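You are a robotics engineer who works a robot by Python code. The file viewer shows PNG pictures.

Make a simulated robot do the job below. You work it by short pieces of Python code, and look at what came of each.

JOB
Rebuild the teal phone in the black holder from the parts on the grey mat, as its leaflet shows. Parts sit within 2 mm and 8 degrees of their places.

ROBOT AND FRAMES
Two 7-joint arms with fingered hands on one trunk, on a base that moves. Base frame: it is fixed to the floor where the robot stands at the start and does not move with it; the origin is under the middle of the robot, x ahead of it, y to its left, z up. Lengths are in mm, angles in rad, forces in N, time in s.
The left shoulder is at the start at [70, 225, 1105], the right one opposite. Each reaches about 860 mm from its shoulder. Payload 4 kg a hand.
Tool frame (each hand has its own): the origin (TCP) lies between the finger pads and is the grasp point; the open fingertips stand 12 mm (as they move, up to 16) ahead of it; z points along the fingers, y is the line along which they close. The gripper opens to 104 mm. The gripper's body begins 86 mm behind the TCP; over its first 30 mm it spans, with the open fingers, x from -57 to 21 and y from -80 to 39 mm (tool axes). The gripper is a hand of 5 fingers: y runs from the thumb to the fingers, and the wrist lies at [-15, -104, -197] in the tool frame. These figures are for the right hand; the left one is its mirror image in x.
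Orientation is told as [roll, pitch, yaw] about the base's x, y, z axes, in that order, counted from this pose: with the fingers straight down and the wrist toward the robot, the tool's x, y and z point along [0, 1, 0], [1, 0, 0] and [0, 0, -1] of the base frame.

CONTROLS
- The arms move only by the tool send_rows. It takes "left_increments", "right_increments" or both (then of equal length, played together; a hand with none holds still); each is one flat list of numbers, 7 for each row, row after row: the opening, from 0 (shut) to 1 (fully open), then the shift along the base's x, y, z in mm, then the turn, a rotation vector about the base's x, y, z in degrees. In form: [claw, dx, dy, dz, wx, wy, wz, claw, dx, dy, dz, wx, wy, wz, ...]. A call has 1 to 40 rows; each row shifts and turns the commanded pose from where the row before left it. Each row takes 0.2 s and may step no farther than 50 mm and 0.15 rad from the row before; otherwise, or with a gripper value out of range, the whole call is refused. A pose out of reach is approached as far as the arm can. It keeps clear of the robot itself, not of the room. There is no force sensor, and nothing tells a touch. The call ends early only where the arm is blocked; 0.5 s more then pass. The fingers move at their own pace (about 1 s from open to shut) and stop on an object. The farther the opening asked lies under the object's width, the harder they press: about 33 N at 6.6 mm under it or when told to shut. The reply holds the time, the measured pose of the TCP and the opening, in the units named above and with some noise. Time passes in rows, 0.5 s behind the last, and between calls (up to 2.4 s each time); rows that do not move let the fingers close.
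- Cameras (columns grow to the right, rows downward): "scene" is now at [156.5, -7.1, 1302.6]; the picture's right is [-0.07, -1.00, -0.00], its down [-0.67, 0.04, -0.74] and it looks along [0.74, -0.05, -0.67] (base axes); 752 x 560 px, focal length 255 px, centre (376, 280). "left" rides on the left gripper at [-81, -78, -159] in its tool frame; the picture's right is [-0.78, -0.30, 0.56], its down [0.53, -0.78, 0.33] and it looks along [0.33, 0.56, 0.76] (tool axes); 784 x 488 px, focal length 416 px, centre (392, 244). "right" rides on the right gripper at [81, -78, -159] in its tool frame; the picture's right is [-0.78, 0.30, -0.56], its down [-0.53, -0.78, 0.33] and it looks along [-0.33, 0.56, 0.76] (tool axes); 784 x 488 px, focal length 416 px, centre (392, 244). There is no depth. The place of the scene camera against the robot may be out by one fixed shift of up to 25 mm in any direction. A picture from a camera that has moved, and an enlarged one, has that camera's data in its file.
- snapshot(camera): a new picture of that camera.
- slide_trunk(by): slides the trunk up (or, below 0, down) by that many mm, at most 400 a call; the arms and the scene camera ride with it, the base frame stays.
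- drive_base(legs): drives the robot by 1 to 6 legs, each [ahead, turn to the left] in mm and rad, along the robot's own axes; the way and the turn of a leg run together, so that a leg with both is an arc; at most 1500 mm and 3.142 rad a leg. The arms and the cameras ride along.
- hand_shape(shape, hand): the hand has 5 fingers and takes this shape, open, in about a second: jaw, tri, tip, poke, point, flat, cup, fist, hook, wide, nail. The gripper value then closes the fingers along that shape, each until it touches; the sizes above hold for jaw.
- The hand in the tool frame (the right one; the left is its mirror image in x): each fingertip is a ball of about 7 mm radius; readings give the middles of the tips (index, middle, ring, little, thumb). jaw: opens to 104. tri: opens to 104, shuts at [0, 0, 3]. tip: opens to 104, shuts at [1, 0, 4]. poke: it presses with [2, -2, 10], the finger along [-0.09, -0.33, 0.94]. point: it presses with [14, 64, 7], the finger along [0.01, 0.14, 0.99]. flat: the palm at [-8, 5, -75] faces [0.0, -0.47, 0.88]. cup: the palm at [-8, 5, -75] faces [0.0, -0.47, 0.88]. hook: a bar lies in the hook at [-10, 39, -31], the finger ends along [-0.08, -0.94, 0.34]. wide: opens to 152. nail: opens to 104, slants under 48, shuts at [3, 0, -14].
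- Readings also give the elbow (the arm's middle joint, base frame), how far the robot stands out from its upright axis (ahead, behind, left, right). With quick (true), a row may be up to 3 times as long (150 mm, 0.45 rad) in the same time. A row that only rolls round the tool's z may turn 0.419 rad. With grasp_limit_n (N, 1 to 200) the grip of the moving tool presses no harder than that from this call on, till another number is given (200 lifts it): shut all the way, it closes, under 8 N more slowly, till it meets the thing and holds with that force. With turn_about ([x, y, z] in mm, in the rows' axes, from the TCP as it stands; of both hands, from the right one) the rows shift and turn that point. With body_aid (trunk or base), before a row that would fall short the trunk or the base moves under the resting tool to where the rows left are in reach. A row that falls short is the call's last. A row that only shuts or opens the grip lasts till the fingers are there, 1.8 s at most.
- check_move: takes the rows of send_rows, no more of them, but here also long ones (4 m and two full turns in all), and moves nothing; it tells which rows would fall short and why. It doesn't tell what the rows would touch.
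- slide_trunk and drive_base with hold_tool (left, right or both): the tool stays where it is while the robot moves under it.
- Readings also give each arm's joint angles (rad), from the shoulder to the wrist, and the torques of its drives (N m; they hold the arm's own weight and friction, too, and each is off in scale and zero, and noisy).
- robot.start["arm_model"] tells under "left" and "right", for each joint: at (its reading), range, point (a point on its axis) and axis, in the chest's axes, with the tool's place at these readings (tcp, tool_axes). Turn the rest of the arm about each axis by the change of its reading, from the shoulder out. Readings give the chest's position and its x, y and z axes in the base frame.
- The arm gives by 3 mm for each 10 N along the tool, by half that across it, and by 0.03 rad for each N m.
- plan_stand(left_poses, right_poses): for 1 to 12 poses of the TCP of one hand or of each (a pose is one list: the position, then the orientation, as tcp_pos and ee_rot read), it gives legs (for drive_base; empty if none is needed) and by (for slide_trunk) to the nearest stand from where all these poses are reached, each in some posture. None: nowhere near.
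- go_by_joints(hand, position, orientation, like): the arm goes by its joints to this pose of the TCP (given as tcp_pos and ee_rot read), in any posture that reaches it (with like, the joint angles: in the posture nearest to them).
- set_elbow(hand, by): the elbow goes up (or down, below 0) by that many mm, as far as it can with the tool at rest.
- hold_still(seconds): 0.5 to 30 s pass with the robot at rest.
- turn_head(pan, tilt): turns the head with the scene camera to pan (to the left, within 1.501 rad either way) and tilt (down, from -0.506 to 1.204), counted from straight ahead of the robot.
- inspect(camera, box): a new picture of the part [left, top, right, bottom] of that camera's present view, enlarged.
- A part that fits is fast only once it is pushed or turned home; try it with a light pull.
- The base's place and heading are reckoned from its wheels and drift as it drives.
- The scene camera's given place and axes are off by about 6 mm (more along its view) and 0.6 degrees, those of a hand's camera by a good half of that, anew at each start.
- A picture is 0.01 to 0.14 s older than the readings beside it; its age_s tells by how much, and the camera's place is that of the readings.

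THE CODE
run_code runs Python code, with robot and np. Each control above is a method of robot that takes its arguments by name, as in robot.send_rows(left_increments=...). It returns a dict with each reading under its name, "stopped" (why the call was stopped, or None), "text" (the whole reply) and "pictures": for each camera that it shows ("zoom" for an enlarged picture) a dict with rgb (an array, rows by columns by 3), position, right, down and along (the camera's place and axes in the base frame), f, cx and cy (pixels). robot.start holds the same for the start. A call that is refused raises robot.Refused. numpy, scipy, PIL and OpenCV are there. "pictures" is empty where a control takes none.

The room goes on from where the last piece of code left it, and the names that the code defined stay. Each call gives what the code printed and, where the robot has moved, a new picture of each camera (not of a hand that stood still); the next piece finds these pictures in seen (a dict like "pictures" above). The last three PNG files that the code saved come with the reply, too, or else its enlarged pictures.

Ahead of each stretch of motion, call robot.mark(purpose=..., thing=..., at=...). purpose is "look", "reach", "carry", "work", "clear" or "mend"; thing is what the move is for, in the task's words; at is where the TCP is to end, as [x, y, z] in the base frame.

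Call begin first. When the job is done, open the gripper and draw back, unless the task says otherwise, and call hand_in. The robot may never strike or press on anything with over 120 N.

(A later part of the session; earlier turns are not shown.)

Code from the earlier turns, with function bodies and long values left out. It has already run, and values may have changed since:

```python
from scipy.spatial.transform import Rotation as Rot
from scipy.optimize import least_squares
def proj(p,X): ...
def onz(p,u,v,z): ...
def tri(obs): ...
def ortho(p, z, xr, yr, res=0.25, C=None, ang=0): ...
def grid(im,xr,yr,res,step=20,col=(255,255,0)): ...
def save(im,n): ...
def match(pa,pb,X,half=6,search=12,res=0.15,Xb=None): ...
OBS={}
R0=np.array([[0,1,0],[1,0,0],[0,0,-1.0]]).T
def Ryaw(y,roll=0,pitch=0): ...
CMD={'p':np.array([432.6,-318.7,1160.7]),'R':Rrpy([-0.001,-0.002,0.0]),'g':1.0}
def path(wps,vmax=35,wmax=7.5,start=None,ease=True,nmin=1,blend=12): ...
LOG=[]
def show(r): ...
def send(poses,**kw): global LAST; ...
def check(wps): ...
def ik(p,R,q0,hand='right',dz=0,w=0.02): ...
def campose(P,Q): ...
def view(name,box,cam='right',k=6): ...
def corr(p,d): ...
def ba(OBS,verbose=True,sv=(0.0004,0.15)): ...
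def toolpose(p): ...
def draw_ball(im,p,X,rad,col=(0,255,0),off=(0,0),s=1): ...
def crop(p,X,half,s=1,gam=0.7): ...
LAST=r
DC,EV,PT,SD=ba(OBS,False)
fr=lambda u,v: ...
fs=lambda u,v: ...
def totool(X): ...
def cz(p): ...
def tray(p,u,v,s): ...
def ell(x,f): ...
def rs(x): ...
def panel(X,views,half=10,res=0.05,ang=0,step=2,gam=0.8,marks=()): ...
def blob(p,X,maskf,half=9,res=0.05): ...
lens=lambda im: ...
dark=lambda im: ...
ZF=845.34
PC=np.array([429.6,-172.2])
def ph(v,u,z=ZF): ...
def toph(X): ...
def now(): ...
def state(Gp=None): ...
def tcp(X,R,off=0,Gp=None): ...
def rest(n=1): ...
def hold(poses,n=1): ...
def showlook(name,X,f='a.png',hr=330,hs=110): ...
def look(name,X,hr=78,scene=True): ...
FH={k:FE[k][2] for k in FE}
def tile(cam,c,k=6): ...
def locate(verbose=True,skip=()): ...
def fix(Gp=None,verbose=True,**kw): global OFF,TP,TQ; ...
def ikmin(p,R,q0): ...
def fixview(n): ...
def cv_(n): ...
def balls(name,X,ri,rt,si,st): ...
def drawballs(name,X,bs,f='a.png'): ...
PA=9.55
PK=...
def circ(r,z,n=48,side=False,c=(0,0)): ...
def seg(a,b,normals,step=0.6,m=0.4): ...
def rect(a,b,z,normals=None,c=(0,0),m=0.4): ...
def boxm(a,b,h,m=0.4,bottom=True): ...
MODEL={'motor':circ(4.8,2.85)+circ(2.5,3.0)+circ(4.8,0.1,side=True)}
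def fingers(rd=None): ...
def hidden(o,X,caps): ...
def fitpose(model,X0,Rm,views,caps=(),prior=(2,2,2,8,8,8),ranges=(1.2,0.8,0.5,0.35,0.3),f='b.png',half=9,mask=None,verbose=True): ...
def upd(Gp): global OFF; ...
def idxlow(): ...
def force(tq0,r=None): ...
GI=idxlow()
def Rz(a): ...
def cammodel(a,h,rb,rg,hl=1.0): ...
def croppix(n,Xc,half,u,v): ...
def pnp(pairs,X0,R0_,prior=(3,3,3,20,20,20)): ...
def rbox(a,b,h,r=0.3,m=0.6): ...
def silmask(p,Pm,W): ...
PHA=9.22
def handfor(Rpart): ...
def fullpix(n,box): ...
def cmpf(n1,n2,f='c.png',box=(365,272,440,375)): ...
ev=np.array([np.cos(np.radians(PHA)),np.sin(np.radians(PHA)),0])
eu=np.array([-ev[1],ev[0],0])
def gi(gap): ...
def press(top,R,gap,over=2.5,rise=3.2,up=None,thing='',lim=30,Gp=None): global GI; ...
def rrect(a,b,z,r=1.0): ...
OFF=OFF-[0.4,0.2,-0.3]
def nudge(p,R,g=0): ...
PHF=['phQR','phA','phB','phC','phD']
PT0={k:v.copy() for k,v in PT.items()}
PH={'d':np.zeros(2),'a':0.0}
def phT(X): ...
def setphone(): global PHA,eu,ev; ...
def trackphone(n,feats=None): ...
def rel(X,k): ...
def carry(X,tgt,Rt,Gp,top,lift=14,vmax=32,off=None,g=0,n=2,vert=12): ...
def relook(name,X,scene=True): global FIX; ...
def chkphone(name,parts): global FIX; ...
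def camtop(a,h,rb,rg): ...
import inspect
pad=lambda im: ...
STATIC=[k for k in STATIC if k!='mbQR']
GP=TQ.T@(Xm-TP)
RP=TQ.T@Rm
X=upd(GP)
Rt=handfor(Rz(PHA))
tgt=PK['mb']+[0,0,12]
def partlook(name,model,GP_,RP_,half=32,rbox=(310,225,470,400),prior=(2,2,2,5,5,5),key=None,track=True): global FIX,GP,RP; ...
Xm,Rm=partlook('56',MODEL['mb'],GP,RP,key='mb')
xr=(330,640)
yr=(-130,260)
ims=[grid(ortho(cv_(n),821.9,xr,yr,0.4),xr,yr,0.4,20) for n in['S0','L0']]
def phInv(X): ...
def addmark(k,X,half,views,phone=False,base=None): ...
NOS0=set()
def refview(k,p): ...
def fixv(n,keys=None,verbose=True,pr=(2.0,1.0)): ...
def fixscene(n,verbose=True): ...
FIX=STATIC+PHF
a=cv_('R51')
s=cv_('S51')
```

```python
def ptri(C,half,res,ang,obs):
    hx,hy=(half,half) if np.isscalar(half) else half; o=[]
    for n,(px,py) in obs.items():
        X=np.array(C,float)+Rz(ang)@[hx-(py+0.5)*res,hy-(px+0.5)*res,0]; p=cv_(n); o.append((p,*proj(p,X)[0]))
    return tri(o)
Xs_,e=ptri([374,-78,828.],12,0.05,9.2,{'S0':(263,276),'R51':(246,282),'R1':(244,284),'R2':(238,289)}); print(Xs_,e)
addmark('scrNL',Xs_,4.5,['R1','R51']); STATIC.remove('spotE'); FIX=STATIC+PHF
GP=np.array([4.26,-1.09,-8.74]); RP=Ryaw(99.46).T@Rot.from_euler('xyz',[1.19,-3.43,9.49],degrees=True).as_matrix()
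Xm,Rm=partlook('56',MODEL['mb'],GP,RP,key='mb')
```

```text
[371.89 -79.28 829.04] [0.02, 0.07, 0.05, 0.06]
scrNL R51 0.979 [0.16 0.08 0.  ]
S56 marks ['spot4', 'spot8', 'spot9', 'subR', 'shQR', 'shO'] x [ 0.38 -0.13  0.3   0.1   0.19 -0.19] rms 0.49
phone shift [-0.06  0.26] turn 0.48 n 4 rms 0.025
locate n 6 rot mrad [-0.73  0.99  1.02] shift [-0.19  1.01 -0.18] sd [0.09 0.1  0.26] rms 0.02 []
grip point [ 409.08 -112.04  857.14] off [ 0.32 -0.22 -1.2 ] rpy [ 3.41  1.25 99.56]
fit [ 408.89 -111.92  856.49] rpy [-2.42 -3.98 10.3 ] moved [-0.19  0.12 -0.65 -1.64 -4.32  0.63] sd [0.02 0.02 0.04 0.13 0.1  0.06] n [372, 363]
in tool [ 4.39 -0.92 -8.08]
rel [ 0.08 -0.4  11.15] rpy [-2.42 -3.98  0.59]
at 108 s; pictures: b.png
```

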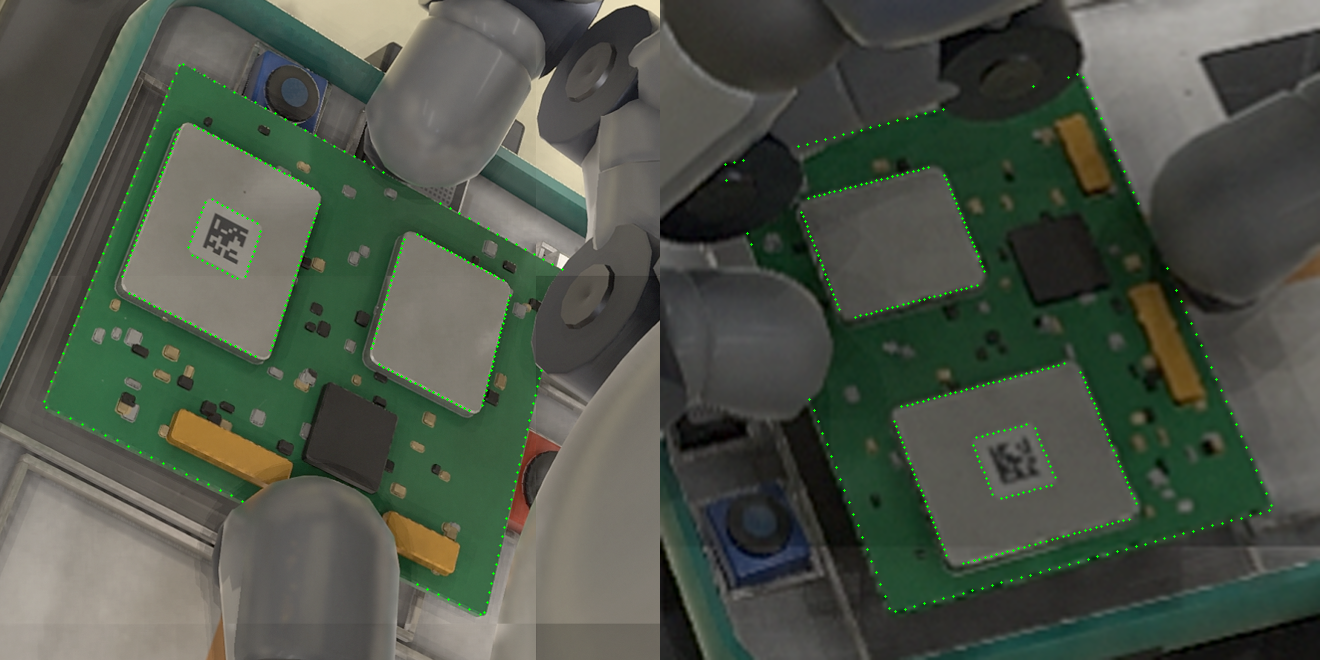

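```python
def Rph(r,p,y): return Rz(PHA)@Rot.from_euler('xyz',[r,p,y],degrees=True).as_matrix()
Rw=Rph(1.5,-1.5,-0.4); Rt=handfor(Rw); Q=Rw@RP.T
ft=np.array(LAST['right_fingertips']); o=np.array([0.8,-0.3,-2.0])
for nm,b,r in[('index',ft[0]+o,7),('thumb',ft[4]+o,8)]:
    d=Q@(b-GP); print(nm,'v,u',d@ev,d@eu,'bottom over board centre',d[2]-r)
print(np.degrees(Rot.from_matrix(Rt@R0.T).as_euler('xyz')))
for i in (1,2,3): print(Q@(ft[i]+o-GP))
```

```text
index v,u 3.100743231580954 23.13553485210889 bottom over board centre 0.849320789199921
thumb v,u 2.4468839254986667 -25.286873401003014 bottom over board centre -0.6918325872206683
[ 5.95 -2.7  98.76]
[17.95 -1.36 49.63]
[35.29 -1.24 54.07]
[46.9   0.11 59.07]
at 108 s; pictures: none, as the robot has not moved
```

```python
X=upd(GP); tg=PK['mb']+0.15*eu+0.05*ev+[0,0,4.0]
send(hold(path([(tcp(tg+[0,0,4],Rt,OFF,GP),Rt,0),(tcp(tg,Rt,OFF,GP),Rt,0)],vmax=5,wmax=2.0,blend=1.5),1),grasp_limit_n=4)
Xm,Rm=partlook('57',MODEL['mb'],GP,RP,key='mb')
```

```text
t 109.2 tcp [411.5, -110.1, 840.2] err [-0.22 -0.78 -1.9 ] rpy [ 5.9  -2.52 98.38] gap 31.1 tips [  1.6  22.9 -13.1] [  1.6 -25.5 -14.8] stop None
   q [1.473, 0.895, -1.677, 1.918, 2.04, -0.988, -0.873] tq [13.7, -0.42, 6.6, 1.44, 0.47, 0.18, -0.18] elbow [291.3, -470.1, 1081.8] chest [-0.6, 0.0, 1102.6]
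S57 marks ['spot4', 'spot8', 'spot9', 'subR', 'shQR', 'shO'] x [ 0.33 -0.15  0.32  0.03  0.19 -0.25] rms 0.44
phone shift [-0.07  0.24] turn 0.48 n 5 rms 0.05
locate n 6 rot mrad [-1.38 -0.25  1.7 ] shift [ 0.14  1.05 -0.74] sd [0.08 0.12 0.26] rms 0.02 []
grip point [ 409.26 -111.22  849.04] off [ 0.82 -0.06 -1.5 ] rpy [ 5.96 -2.52 98.48]
fit [ 409.24 -111.07  848.85] rpy [ 0.78 -2.55  9.38] moved [-0.02  0.15 -0.19 -0.42 -1.15  0.29] sd [0.02 0.02 0.04 0.13 0.08 0.06] n [375, 371]
in tool [ 4.37 -0.78 -7.89]
rel [0.58 0.4  3.51] rpy [ 0.78 -2.55 -0.32]
at 109 s; pictures: scene, right, b.png
```

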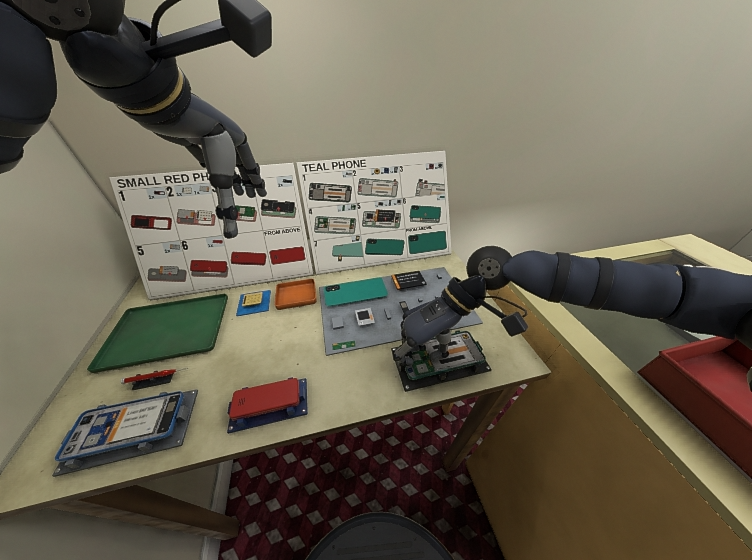

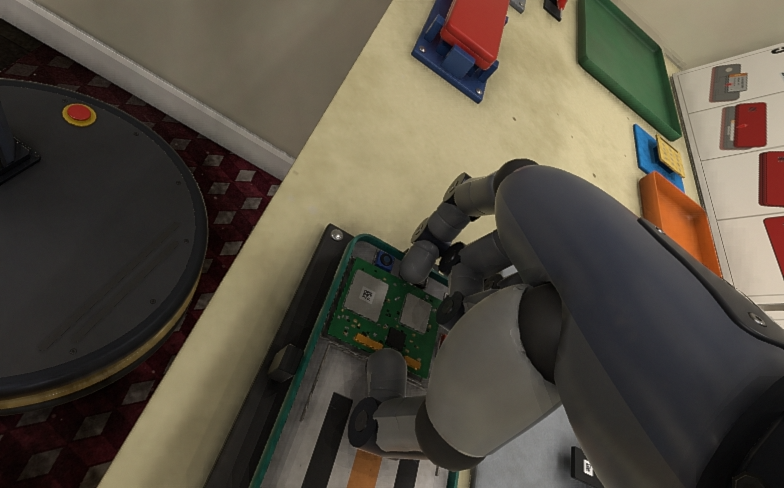

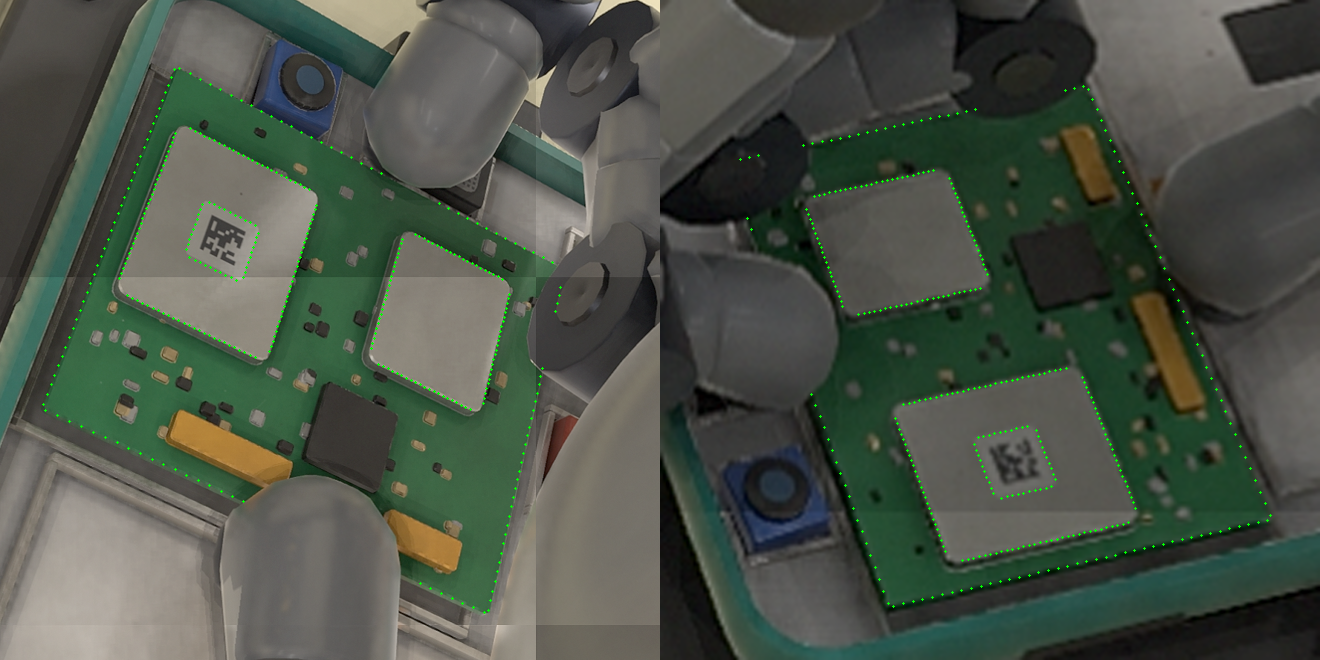

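```python
p=CMD['p']-0.75*ev-0.3*eu+[0,0,0.1]
send([(p,CMD['R'],0)]*2)
Xm,Rm=partlook('58',MODEL['mb'],GP,RP,key='mb')
```

```text
t 109.7 tcp [412.6, -111.9, 840.3] err [ 1.56 -2.16 -1.9 ] rpy [ 5.9  -2.52 98.38] gap 31.1 tips [  1.6  22.9 -13.1] [  1.6 -25.5 -14.8] stop None
   q [1.471, 0.901, -1.677, 1.922, 2.04, -0.988, -0.874] tq [13.7, 0.24, 6.47, 2.05, 0.41, 0.28, -0.15] elbow [287.4, -471.4, 1081.0] chest [-0.6, 0.0, 1102.6]
S58 marks ['spot4', 'spot8', 'spot9', 'subR', 'shQR', 'shO'] x [ 0.35 -0.18  0.35  0.03  0.19 -0.23] rms 0.47
phone shift [-0.1   0.25] turn 0.51 n 4 rms 0.016
locate n 5 rot mrad [ 1.   -0.15  0.45] shift [0.05 0.17 0.82] sd [0.09 0.13 0.27] rms 0.03 []
grip point [ 408.62 -112.01  848.35] off [ 0.89 -0.58 -2.1 ] rpy [ 5.94 -2.53 98.47]
fit [ 408.54 -112.09  848.5 ] rpy [ 0.62 -2.38  9.31] moved [-0.08 -0.08  0.16 -0.2   0.16 -0.07] sd [0.02 0.02 0.03 0.12 0.08 0.06] n [375, 370]
in tool [ 4.47 -0.84 -8.04]
rel [-0.22 -0.5   3.16] rpy [ 0.62 -2.38 -0.42]
at 110 s; pictures: scene, b.png
```

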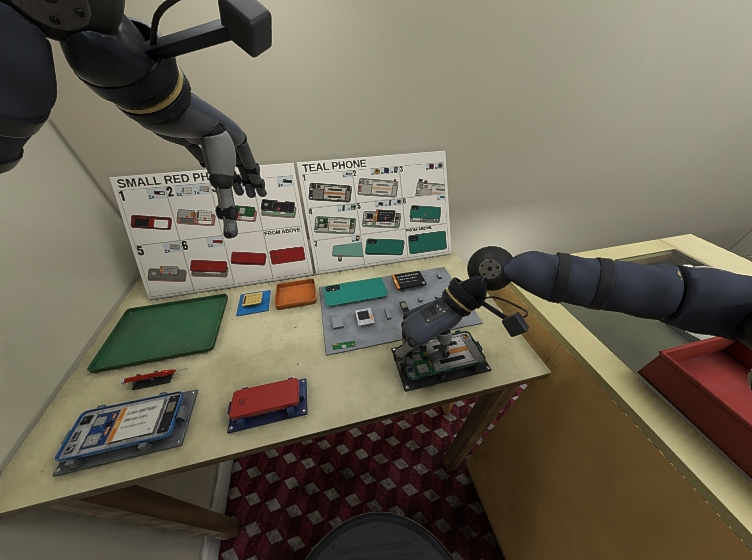

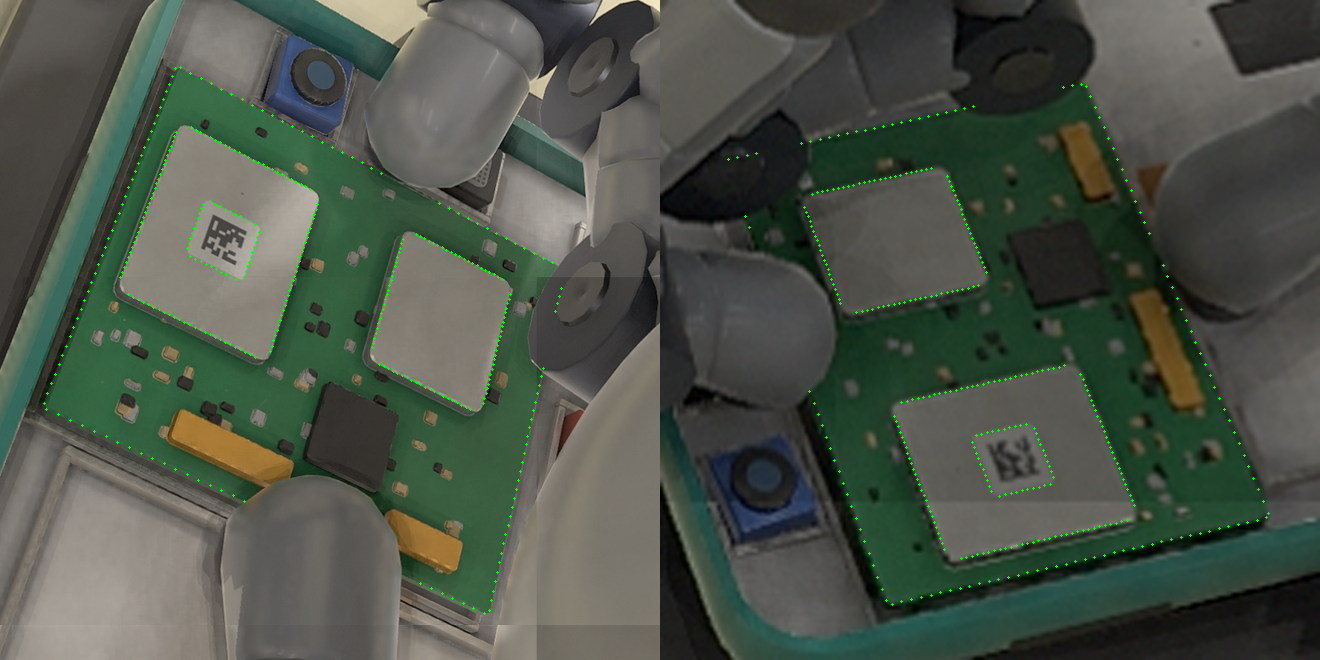

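```python
p=CMD['p']+0.9*eu+0.1*ev+[0,0,0.2]; R=CMD['R']
send([(p,R,0)]*2+[(p,R,40/104)]*2)
GP0,RP0=GP.copy(),RP.copy()
FIX=STATIC; view('S59',[345,280,510,400],'scene'); fixscene('S59'); trackphone('S59'); FIX=STATIC+PHF
X=fix(GP); print('hand at',rel(X,'mb')); view('R59',[310,225,470,400]); fixview('R59')
Xm,Rm=fitpose(MODEL['mb'],PK['mb']+[0,0,1.2],Rz(PHA),['R59','S59'],fingers(),prior=(2,2,2,5,5,5),half=32,f='b.png')
print('rel',rel(Xm,'mb'),'rpy',Rot.from_matrix(Rz(PHA).T@Rm).as_euler('xyz',degrees=True))
```

```text
t 111.6 tcp [411.2, -109.9, 842.3] err [ 0.22 -1.06 -0.1 ] rpy [ 5.9  -2.52 98.38] gap 40.3 tips [  1.2  26.5 -13.9] [  2.2 -27.8 -15.2] stop None
   q [1.473, 0.895, -1.676, 1.922, 2.039, -0.988, -0.869] tq [14.18, 0.47, 6.47, 1.56, 0.44, 0.24, -0.14] elbow [291.8, -467.9, 1079.5] chest [-0.6, 0.0, 1102.6]
S59 marks ['spot4', 'spot8', 'spot9', 'subR', 'shQR', 'shO'] x [ 0.35 -0.16  0.33  0.05  0.2  -0.22] rms 0.47
phone shift [-0.07  0.26] turn 0.46 n 5 rms 0.047
locate n 6 rot mrad [-0.15  0.92 -0.84] shift [-0.43  0.89 -0.34] sd [0.08 0.12 0.25] rms 0.02 []
grip point [ 408.73 -110.7   849.47] off [ 1.13 -0.09 -1.34] rpy [ 5.93 -2.5  98.49]
hand at [0.11 0.83 4.13]
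fit [ 408.2  -111.41  846.53] rpy [ 0.35 -0.1  13.14] moved [-0.56  0.13 -0.01  0.36 -0.03  3.46] sd [0.02 0.02 0.04 0.12 0.09 0.06] n [378, 375]
rel [-0.53  0.22  1.19] rpy [ 0.35 -0.1   3.46]
at 112 s; pictures: scene, right, b.png
```

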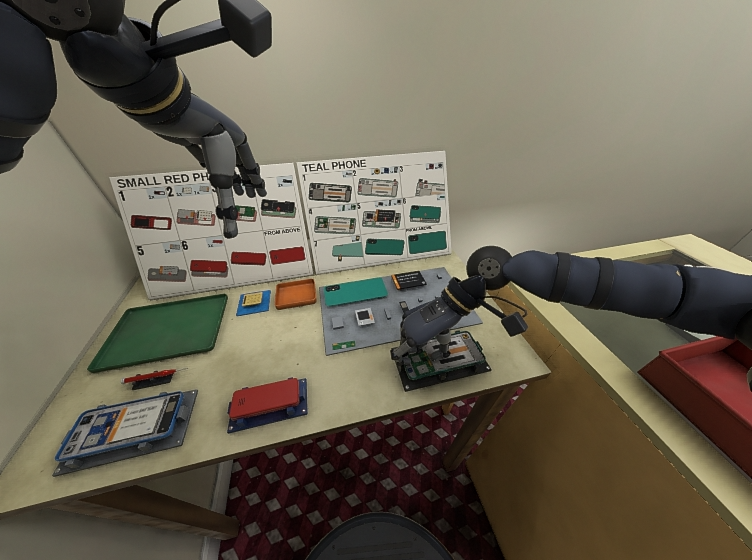

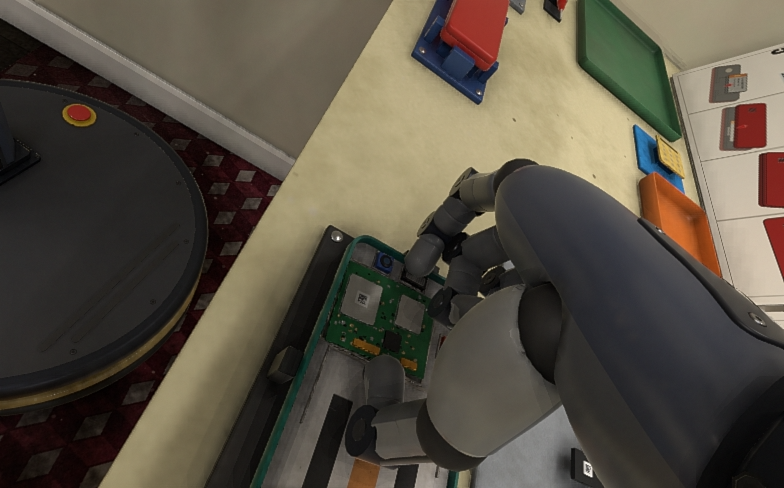

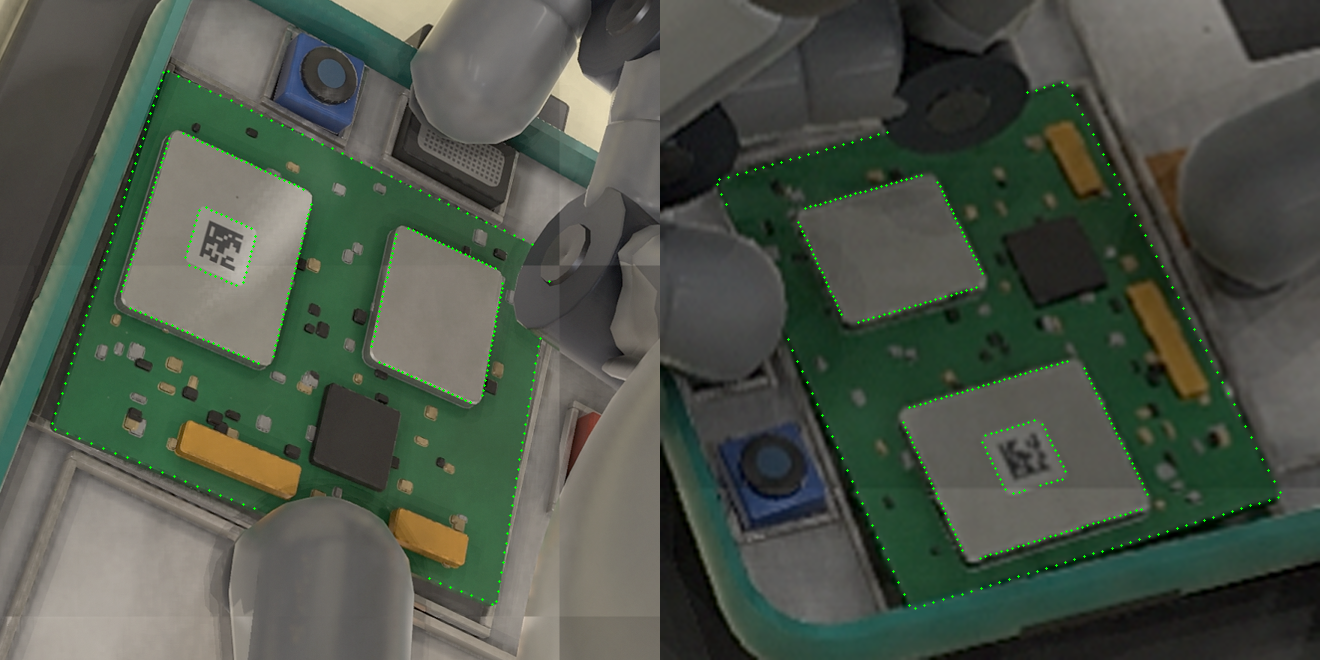

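```python
def axr(ax,deg): return Rot.from_rotvec(np.array(ax,float)*np.radians(deg)).as_matrix()
def seat(name,model,key,X0,R0_,half=32,rbox=(300,200,470,400),prior=(2,2,2,5,5,5),track=True,Gp=None):
    global FIX
    FIX=STATIC; view('S'+name,[345,280,510,400],'scene'); fixscene('S'+name,False)
    if track: trackphone('S'+name)
    FIX=STATIC+PHF; fix(GI if Gp is None else Gp); view('R'+name,list(rbox)); fixview('R'+name)
    Xm,Rm=fitpose(model,X0,R0_,['R'+name,'S'+name],fingers(),prior=prior,half=half,f='b.png',verbose=False)
    print('rel',rel(Xm,key),'rpy',Rot.from_matrix(Rz(PHA).T@Rm).as_euler('xyz',degrees=True)); return Xm,Rm
Rp=axr(ev,-3)@Ryaw(98.5)
top=PK['mb']-8.5*ev+1.0*eu+[0,0,2.4]
press(top,Rp,40,over=2.3,rise=4.0,thing='main board')
Xm,Rm=seat('60',MODEL['mb'],'mb',Xm,Rm,rbox=(310,190,480,380))
```

```text
t 113.6 tcp [407.6, -139.0, 840.4] err [ 0.67 -1.55  1.15] rpy [-0.06  3.04 98.26] gap 40.3 tips [  1.8  26.3 -15. ] [  2.2 -27.8 -15.2] stop None
   q [1.525, 0.976, -1.724, 2.033, 1.883, -0.96, -0.813] tq [10.79, 0.43, 4.21, 1.91, 0.02, -0.28, -0.12] elbow [271.9, -484.9, 1095.8] chest [-1.0, 0.2, 1106.4]
locate n 7 rot mrad [0.38 0.47 1.83] shift [-0.9   0.49  0.25] sd [0.11 0.14 0.23] rms 0.03 []
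grip point [ 399.83 -111.29  848.14] off [0.87 0.63 1.27] rpy [-0.05  2.95 98.4 ]
tip vs top [-0.38  0.69  0.4 ] force [ 0.83 -0.07  7.17]
phone: too few marks
locate n 7 rot mrad [0.4  0.47 1.84] shift [-0.89  0.5   0.25] sd [0.11 0.14 0.23] rms 0.03 []
grip point [ 399.83 -111.29  848.13] off [0.87 0.63 1.26] rpy [-0.05  2.95 98.4 ]
rel [-0.51  0.14  1.16] rpy [ 0.77 -0.69  3.07]
at 114 s; pictures: scene, right, b.png
```

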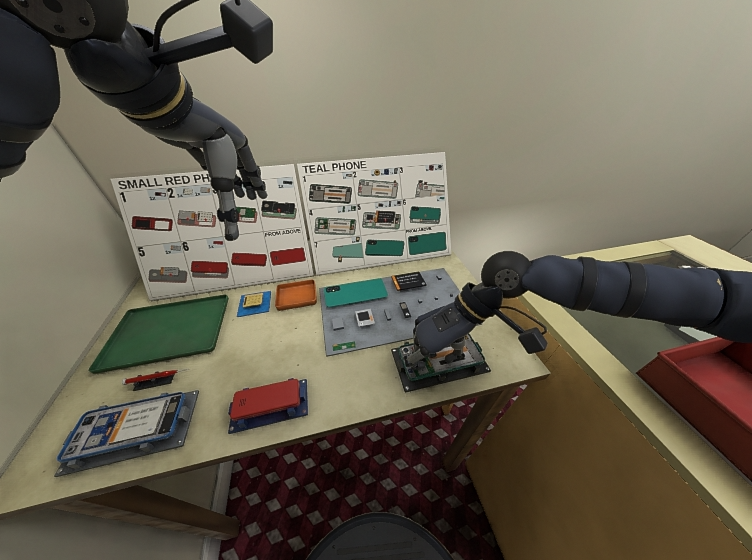

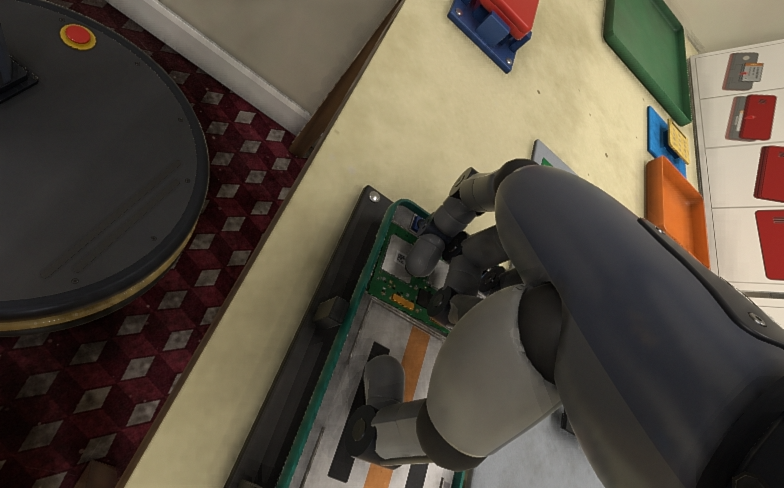

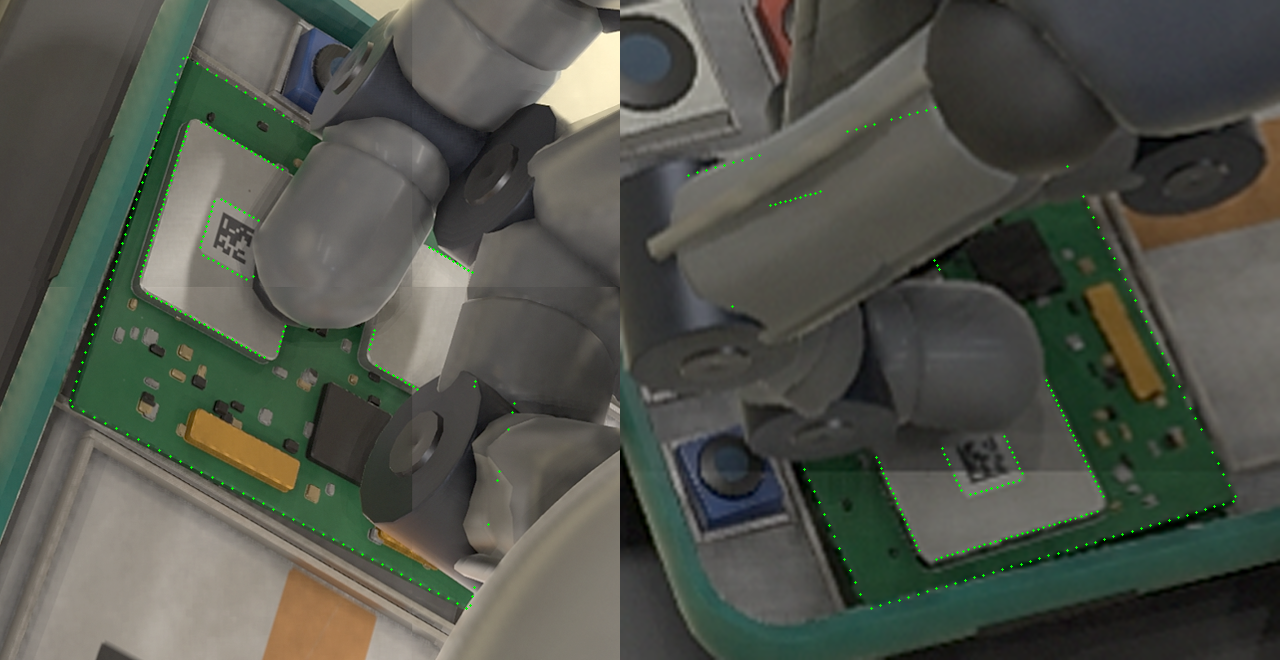

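```python
robot.mark(purpose="mend", thing="main board: square it in its pocket", at=[float(x) for x in CMD['p']-2.5*ev+[0,0,1.7]])
p=CMD['p']; R=CMD['R']; g=CMD['g']; tq0=np.array(LOG[-2][1]['right_joint torques'])
send([(p+[0,0,1.6]-0.5*ev,R,g),(p+[0,0,1.7]-1.7*ev,R,g),(p+[0,0,1.7]-2.8*ev,R,g)])
Xm,Rm=seat('61',MODEL['mb'],'mb',Xm,Rm,rbox=(310,190,480,380)); print(rel(upd(GI),'mb'),force(tq0))
```

```text
t 114.5 tcp [406.0, -138.4, 842.2] err [ 1.83 -0.48  1.25] rpy [-0.17  2.81 98.32] gap 40.3 tips [  0.8  27.3 -13.7] [  2.2 -27.8 -15.2] stop None
   q [1.525, 0.983, -1.723, 2.04, 1.885, -0.962, -0.812] tq [11.37, 0.33, 4.16, 2.26, 0.1, -0.35, -0.15] elbow [269.6, -488.4, 1095.1] chest [-0.9, 0.3, 1106.4]
phone: too few marks
locate n 3 rot mrad [-1.68  1.38  1.97] shift [-1.42  0.04 -0.7 ] sd [0.16 0.19 0.35] rms 0.04 []
grip point [ 398.38 -112.25  848.88] off [2.17 0.14 0.31] rpy [-0.01  2.88 98.32]
rel [-0.89 -0.09  1.4 ] rpy [ 2.1  -1.98  2.07]
[-10.35   1.04   3.54] [1.27 0.16 6.61]
at 115 s; pictures: scene, b.png
```

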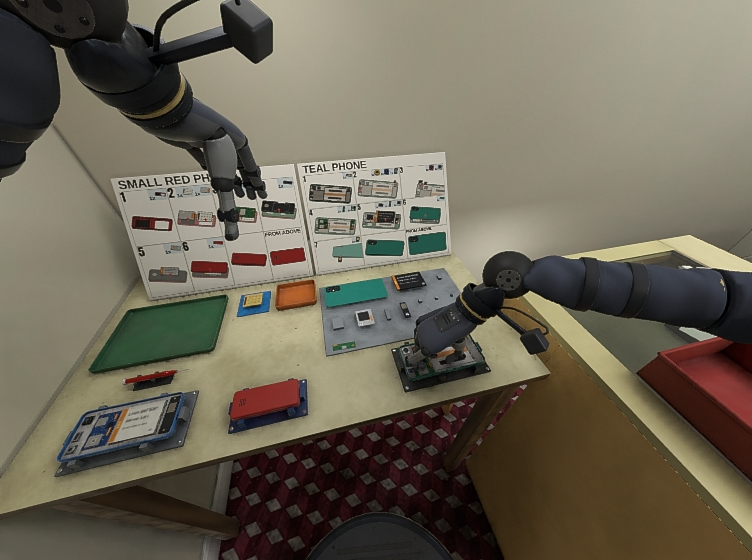

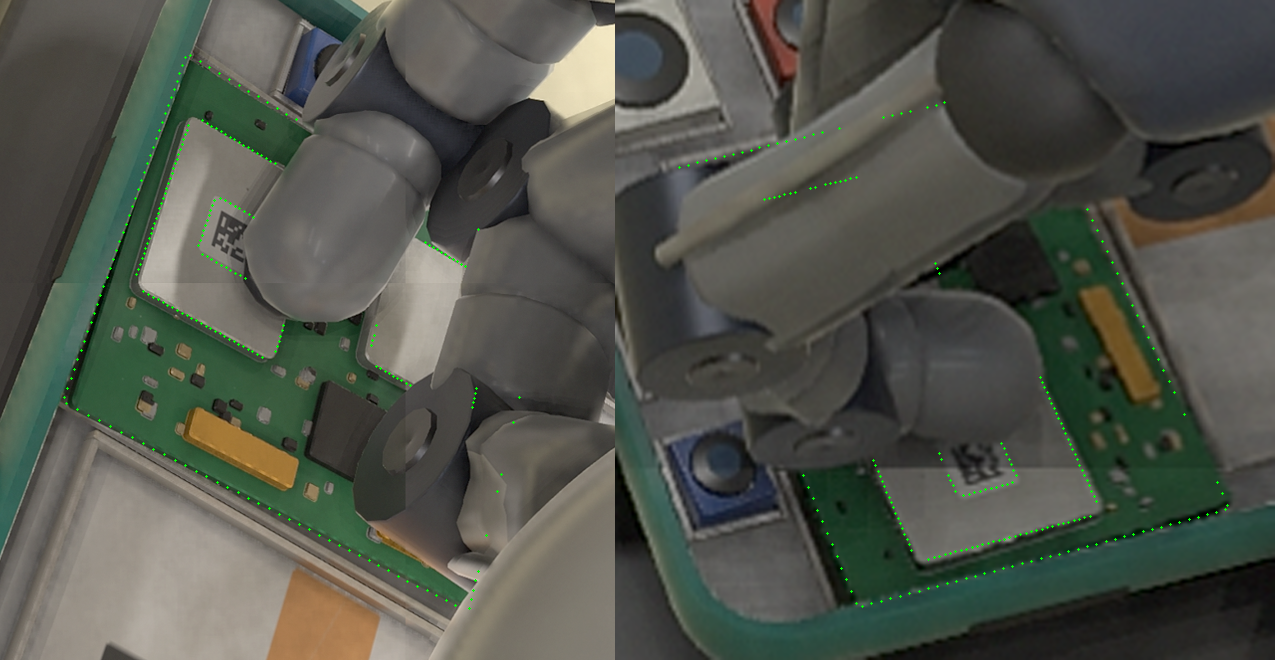

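```python
view('R61b',[300,190,490,400]); fixview('R61b')
save(crop(cv_('R61b'),PK['mb']+[0,0,1.5],460,1.6,0.65)[0],'a.png')
save(np.hstack([panel(PK['mb']+[0,0,1.2],[n],half=(32,34),res=0.09,ang=PHA,step=2,gam=0.6,marks=[(24.25,19.6)]) for n in['R51','R61b','S61']]),'b.png')
```

```text
at 115 s; pictures: a.png
```

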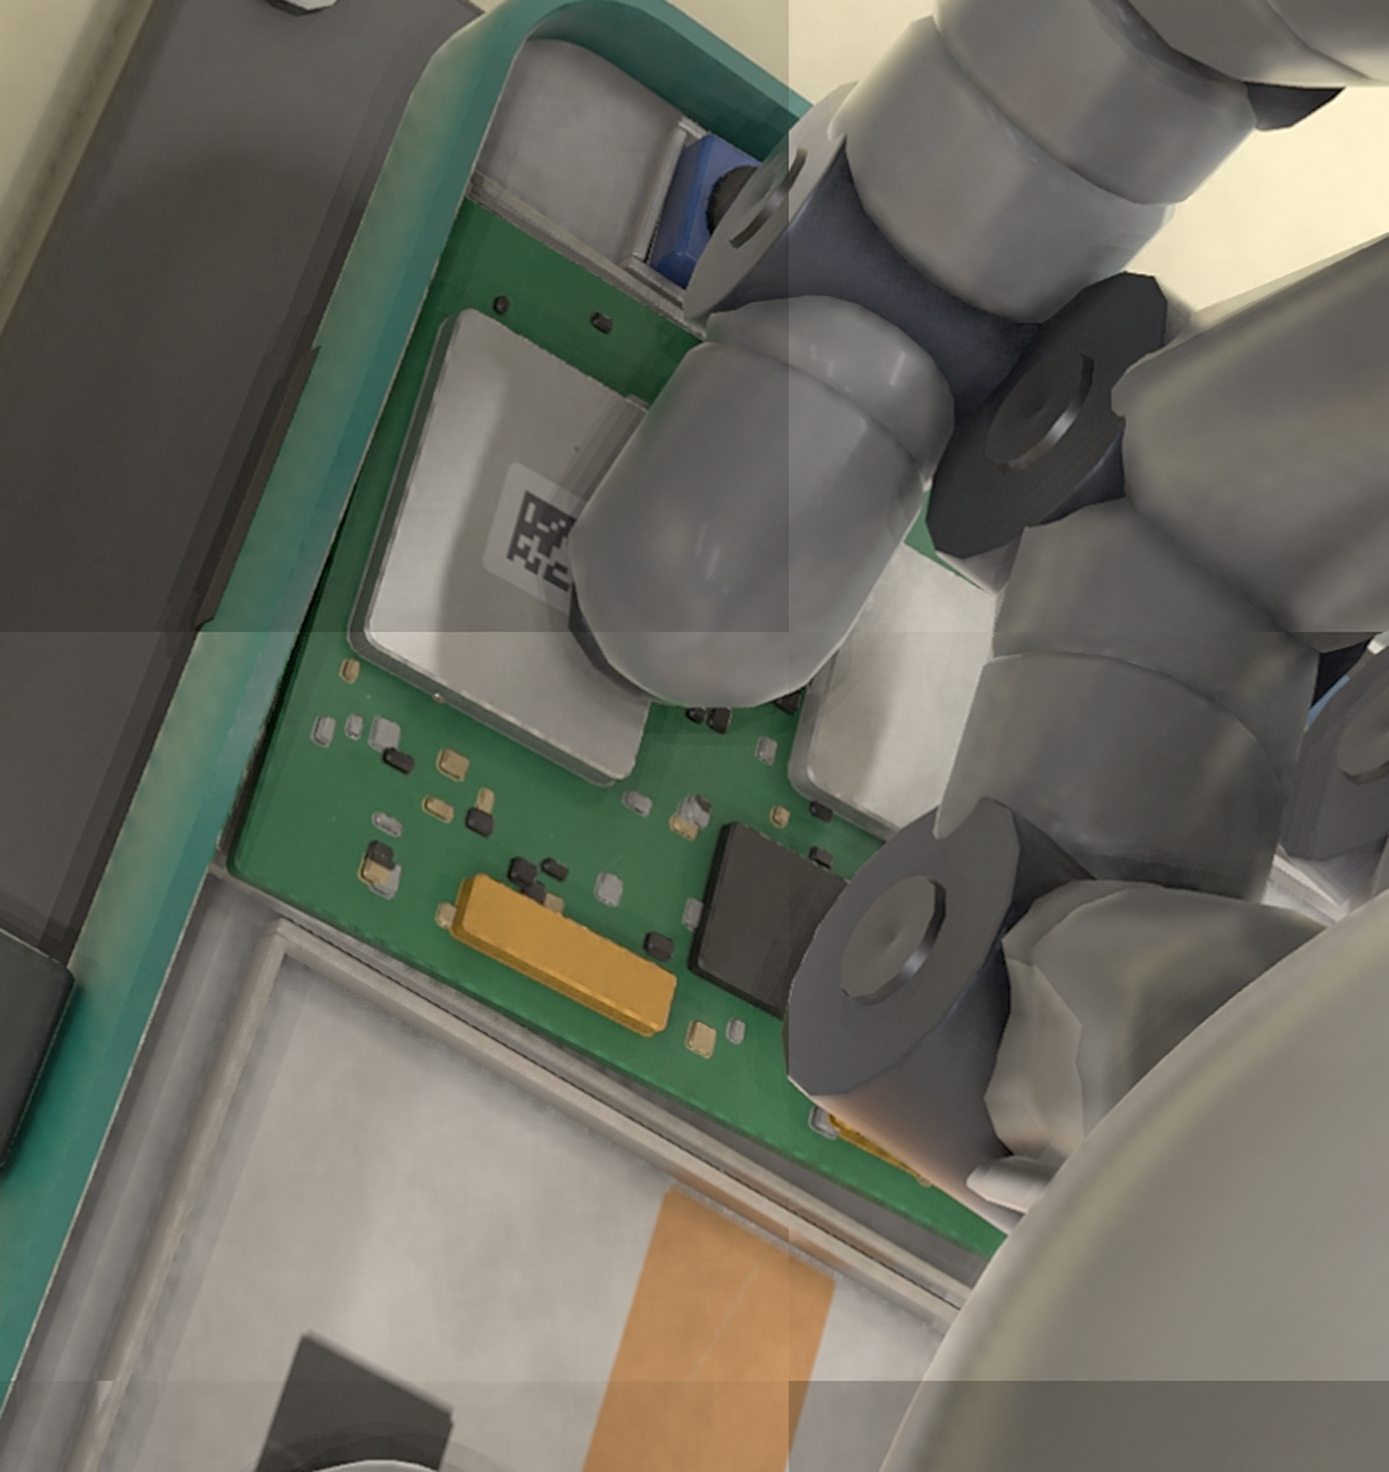

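```python
save(np.hstack([panel(PK['mb']+[0,0,1.2],[n],half=(30,26),res=0.08,ang=PHA,step=2,gam=0.6,marks=[(24.25,19.6)]) for n in['R51','R61b','S61']]),'c.png')
```

```text
at 115 s; pictures: c.png
```

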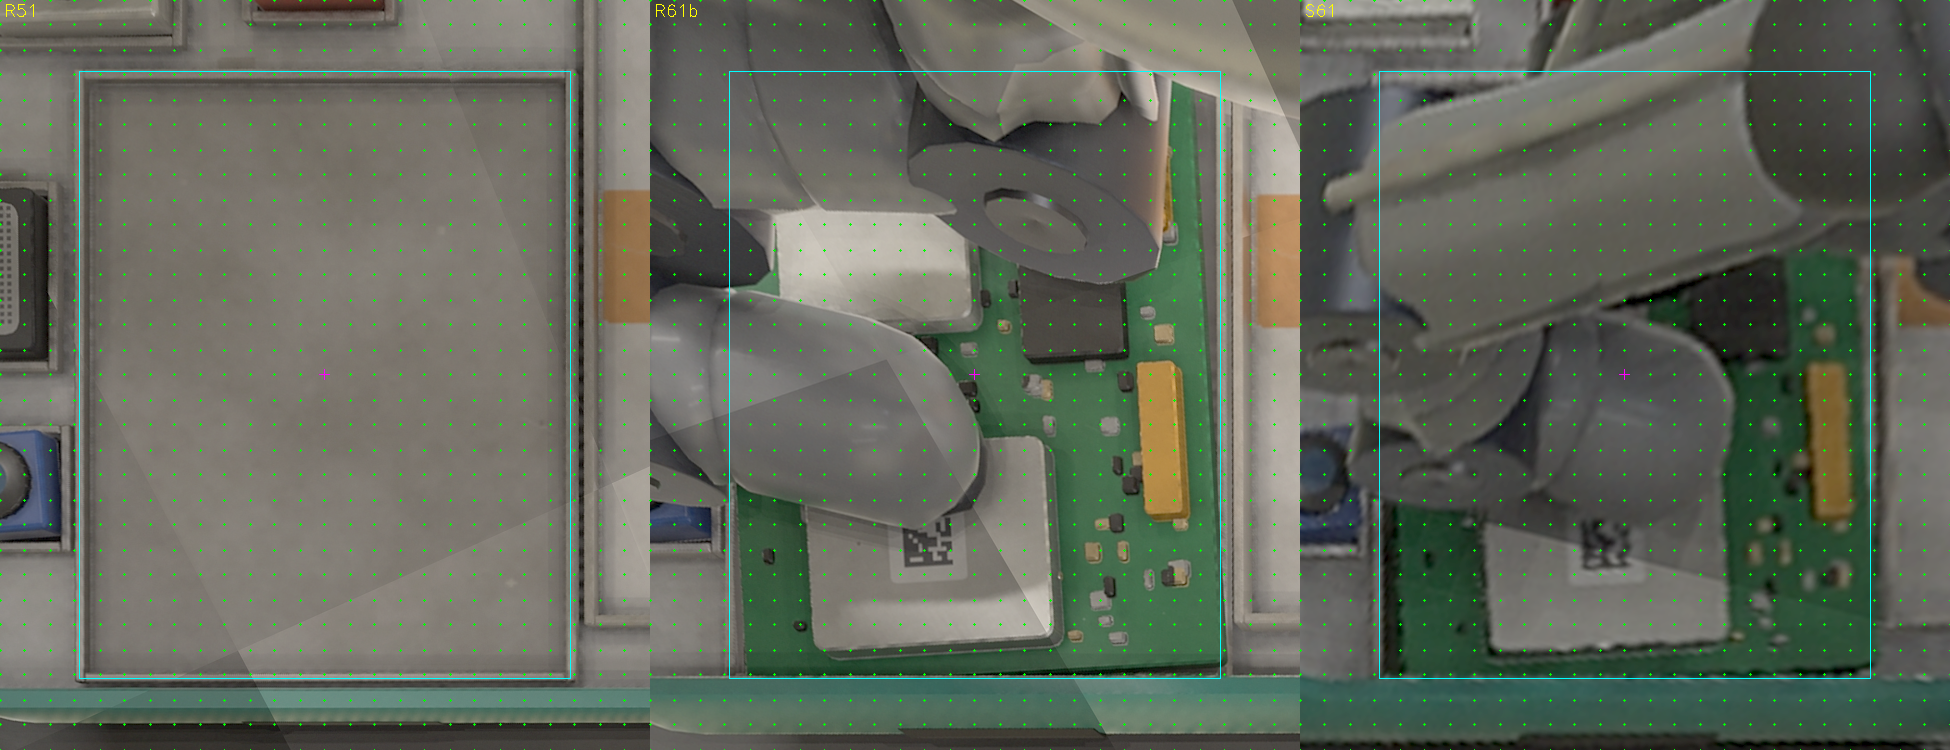

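```python
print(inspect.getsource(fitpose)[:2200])
def phpt(v,u,z=0): # point in the phone as it first lay
    return np.r_[PC,ZF]+Rz(9.22)@[v,u,z]
save(np.hstack([panel(phpt(0,16),[n],half=(45,88),res=0.1,ang=9.22,step=10,gam=0.7) for n in['R1']]),'a.png')
print({k:toph(PT0[k]).round(1) for k in PHF},PA)
```

```text
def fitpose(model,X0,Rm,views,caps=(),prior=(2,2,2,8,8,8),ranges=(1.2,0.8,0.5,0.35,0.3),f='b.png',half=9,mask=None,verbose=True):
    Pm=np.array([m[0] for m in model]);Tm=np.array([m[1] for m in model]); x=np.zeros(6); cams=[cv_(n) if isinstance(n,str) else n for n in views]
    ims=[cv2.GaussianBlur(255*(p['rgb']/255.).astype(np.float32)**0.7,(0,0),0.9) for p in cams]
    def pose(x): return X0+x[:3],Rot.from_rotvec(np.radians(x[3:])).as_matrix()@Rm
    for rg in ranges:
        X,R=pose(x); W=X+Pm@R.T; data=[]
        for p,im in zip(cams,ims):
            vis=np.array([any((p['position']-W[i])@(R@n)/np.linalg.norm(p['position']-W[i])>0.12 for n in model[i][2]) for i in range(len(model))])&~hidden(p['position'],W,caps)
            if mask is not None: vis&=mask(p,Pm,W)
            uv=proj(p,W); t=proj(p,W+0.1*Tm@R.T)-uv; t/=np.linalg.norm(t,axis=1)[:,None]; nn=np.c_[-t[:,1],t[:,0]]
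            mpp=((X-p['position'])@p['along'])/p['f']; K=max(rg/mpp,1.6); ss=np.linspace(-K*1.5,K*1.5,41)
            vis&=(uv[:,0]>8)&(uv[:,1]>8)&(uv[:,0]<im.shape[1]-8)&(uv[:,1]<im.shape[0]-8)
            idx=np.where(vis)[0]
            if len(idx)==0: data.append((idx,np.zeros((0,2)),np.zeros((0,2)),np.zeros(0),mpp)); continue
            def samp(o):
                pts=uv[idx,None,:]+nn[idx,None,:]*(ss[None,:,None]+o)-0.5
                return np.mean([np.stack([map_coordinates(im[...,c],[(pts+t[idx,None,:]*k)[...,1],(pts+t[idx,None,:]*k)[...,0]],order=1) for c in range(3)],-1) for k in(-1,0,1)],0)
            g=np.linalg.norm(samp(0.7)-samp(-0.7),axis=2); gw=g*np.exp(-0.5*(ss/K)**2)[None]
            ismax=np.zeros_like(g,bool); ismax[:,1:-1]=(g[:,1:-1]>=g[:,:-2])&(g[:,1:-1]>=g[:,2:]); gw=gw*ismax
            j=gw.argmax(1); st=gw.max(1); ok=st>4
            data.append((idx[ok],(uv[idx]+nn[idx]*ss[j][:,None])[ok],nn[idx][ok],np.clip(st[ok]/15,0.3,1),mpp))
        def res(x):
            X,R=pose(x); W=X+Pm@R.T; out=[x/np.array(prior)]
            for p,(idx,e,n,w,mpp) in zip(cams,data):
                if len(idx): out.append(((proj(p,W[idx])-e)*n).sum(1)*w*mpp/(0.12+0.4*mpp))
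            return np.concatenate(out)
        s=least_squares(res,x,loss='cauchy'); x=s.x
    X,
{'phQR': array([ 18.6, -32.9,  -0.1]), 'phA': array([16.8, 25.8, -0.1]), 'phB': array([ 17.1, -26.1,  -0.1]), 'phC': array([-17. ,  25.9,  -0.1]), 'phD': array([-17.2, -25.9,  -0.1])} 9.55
at 115 s; pictures: a.png
```

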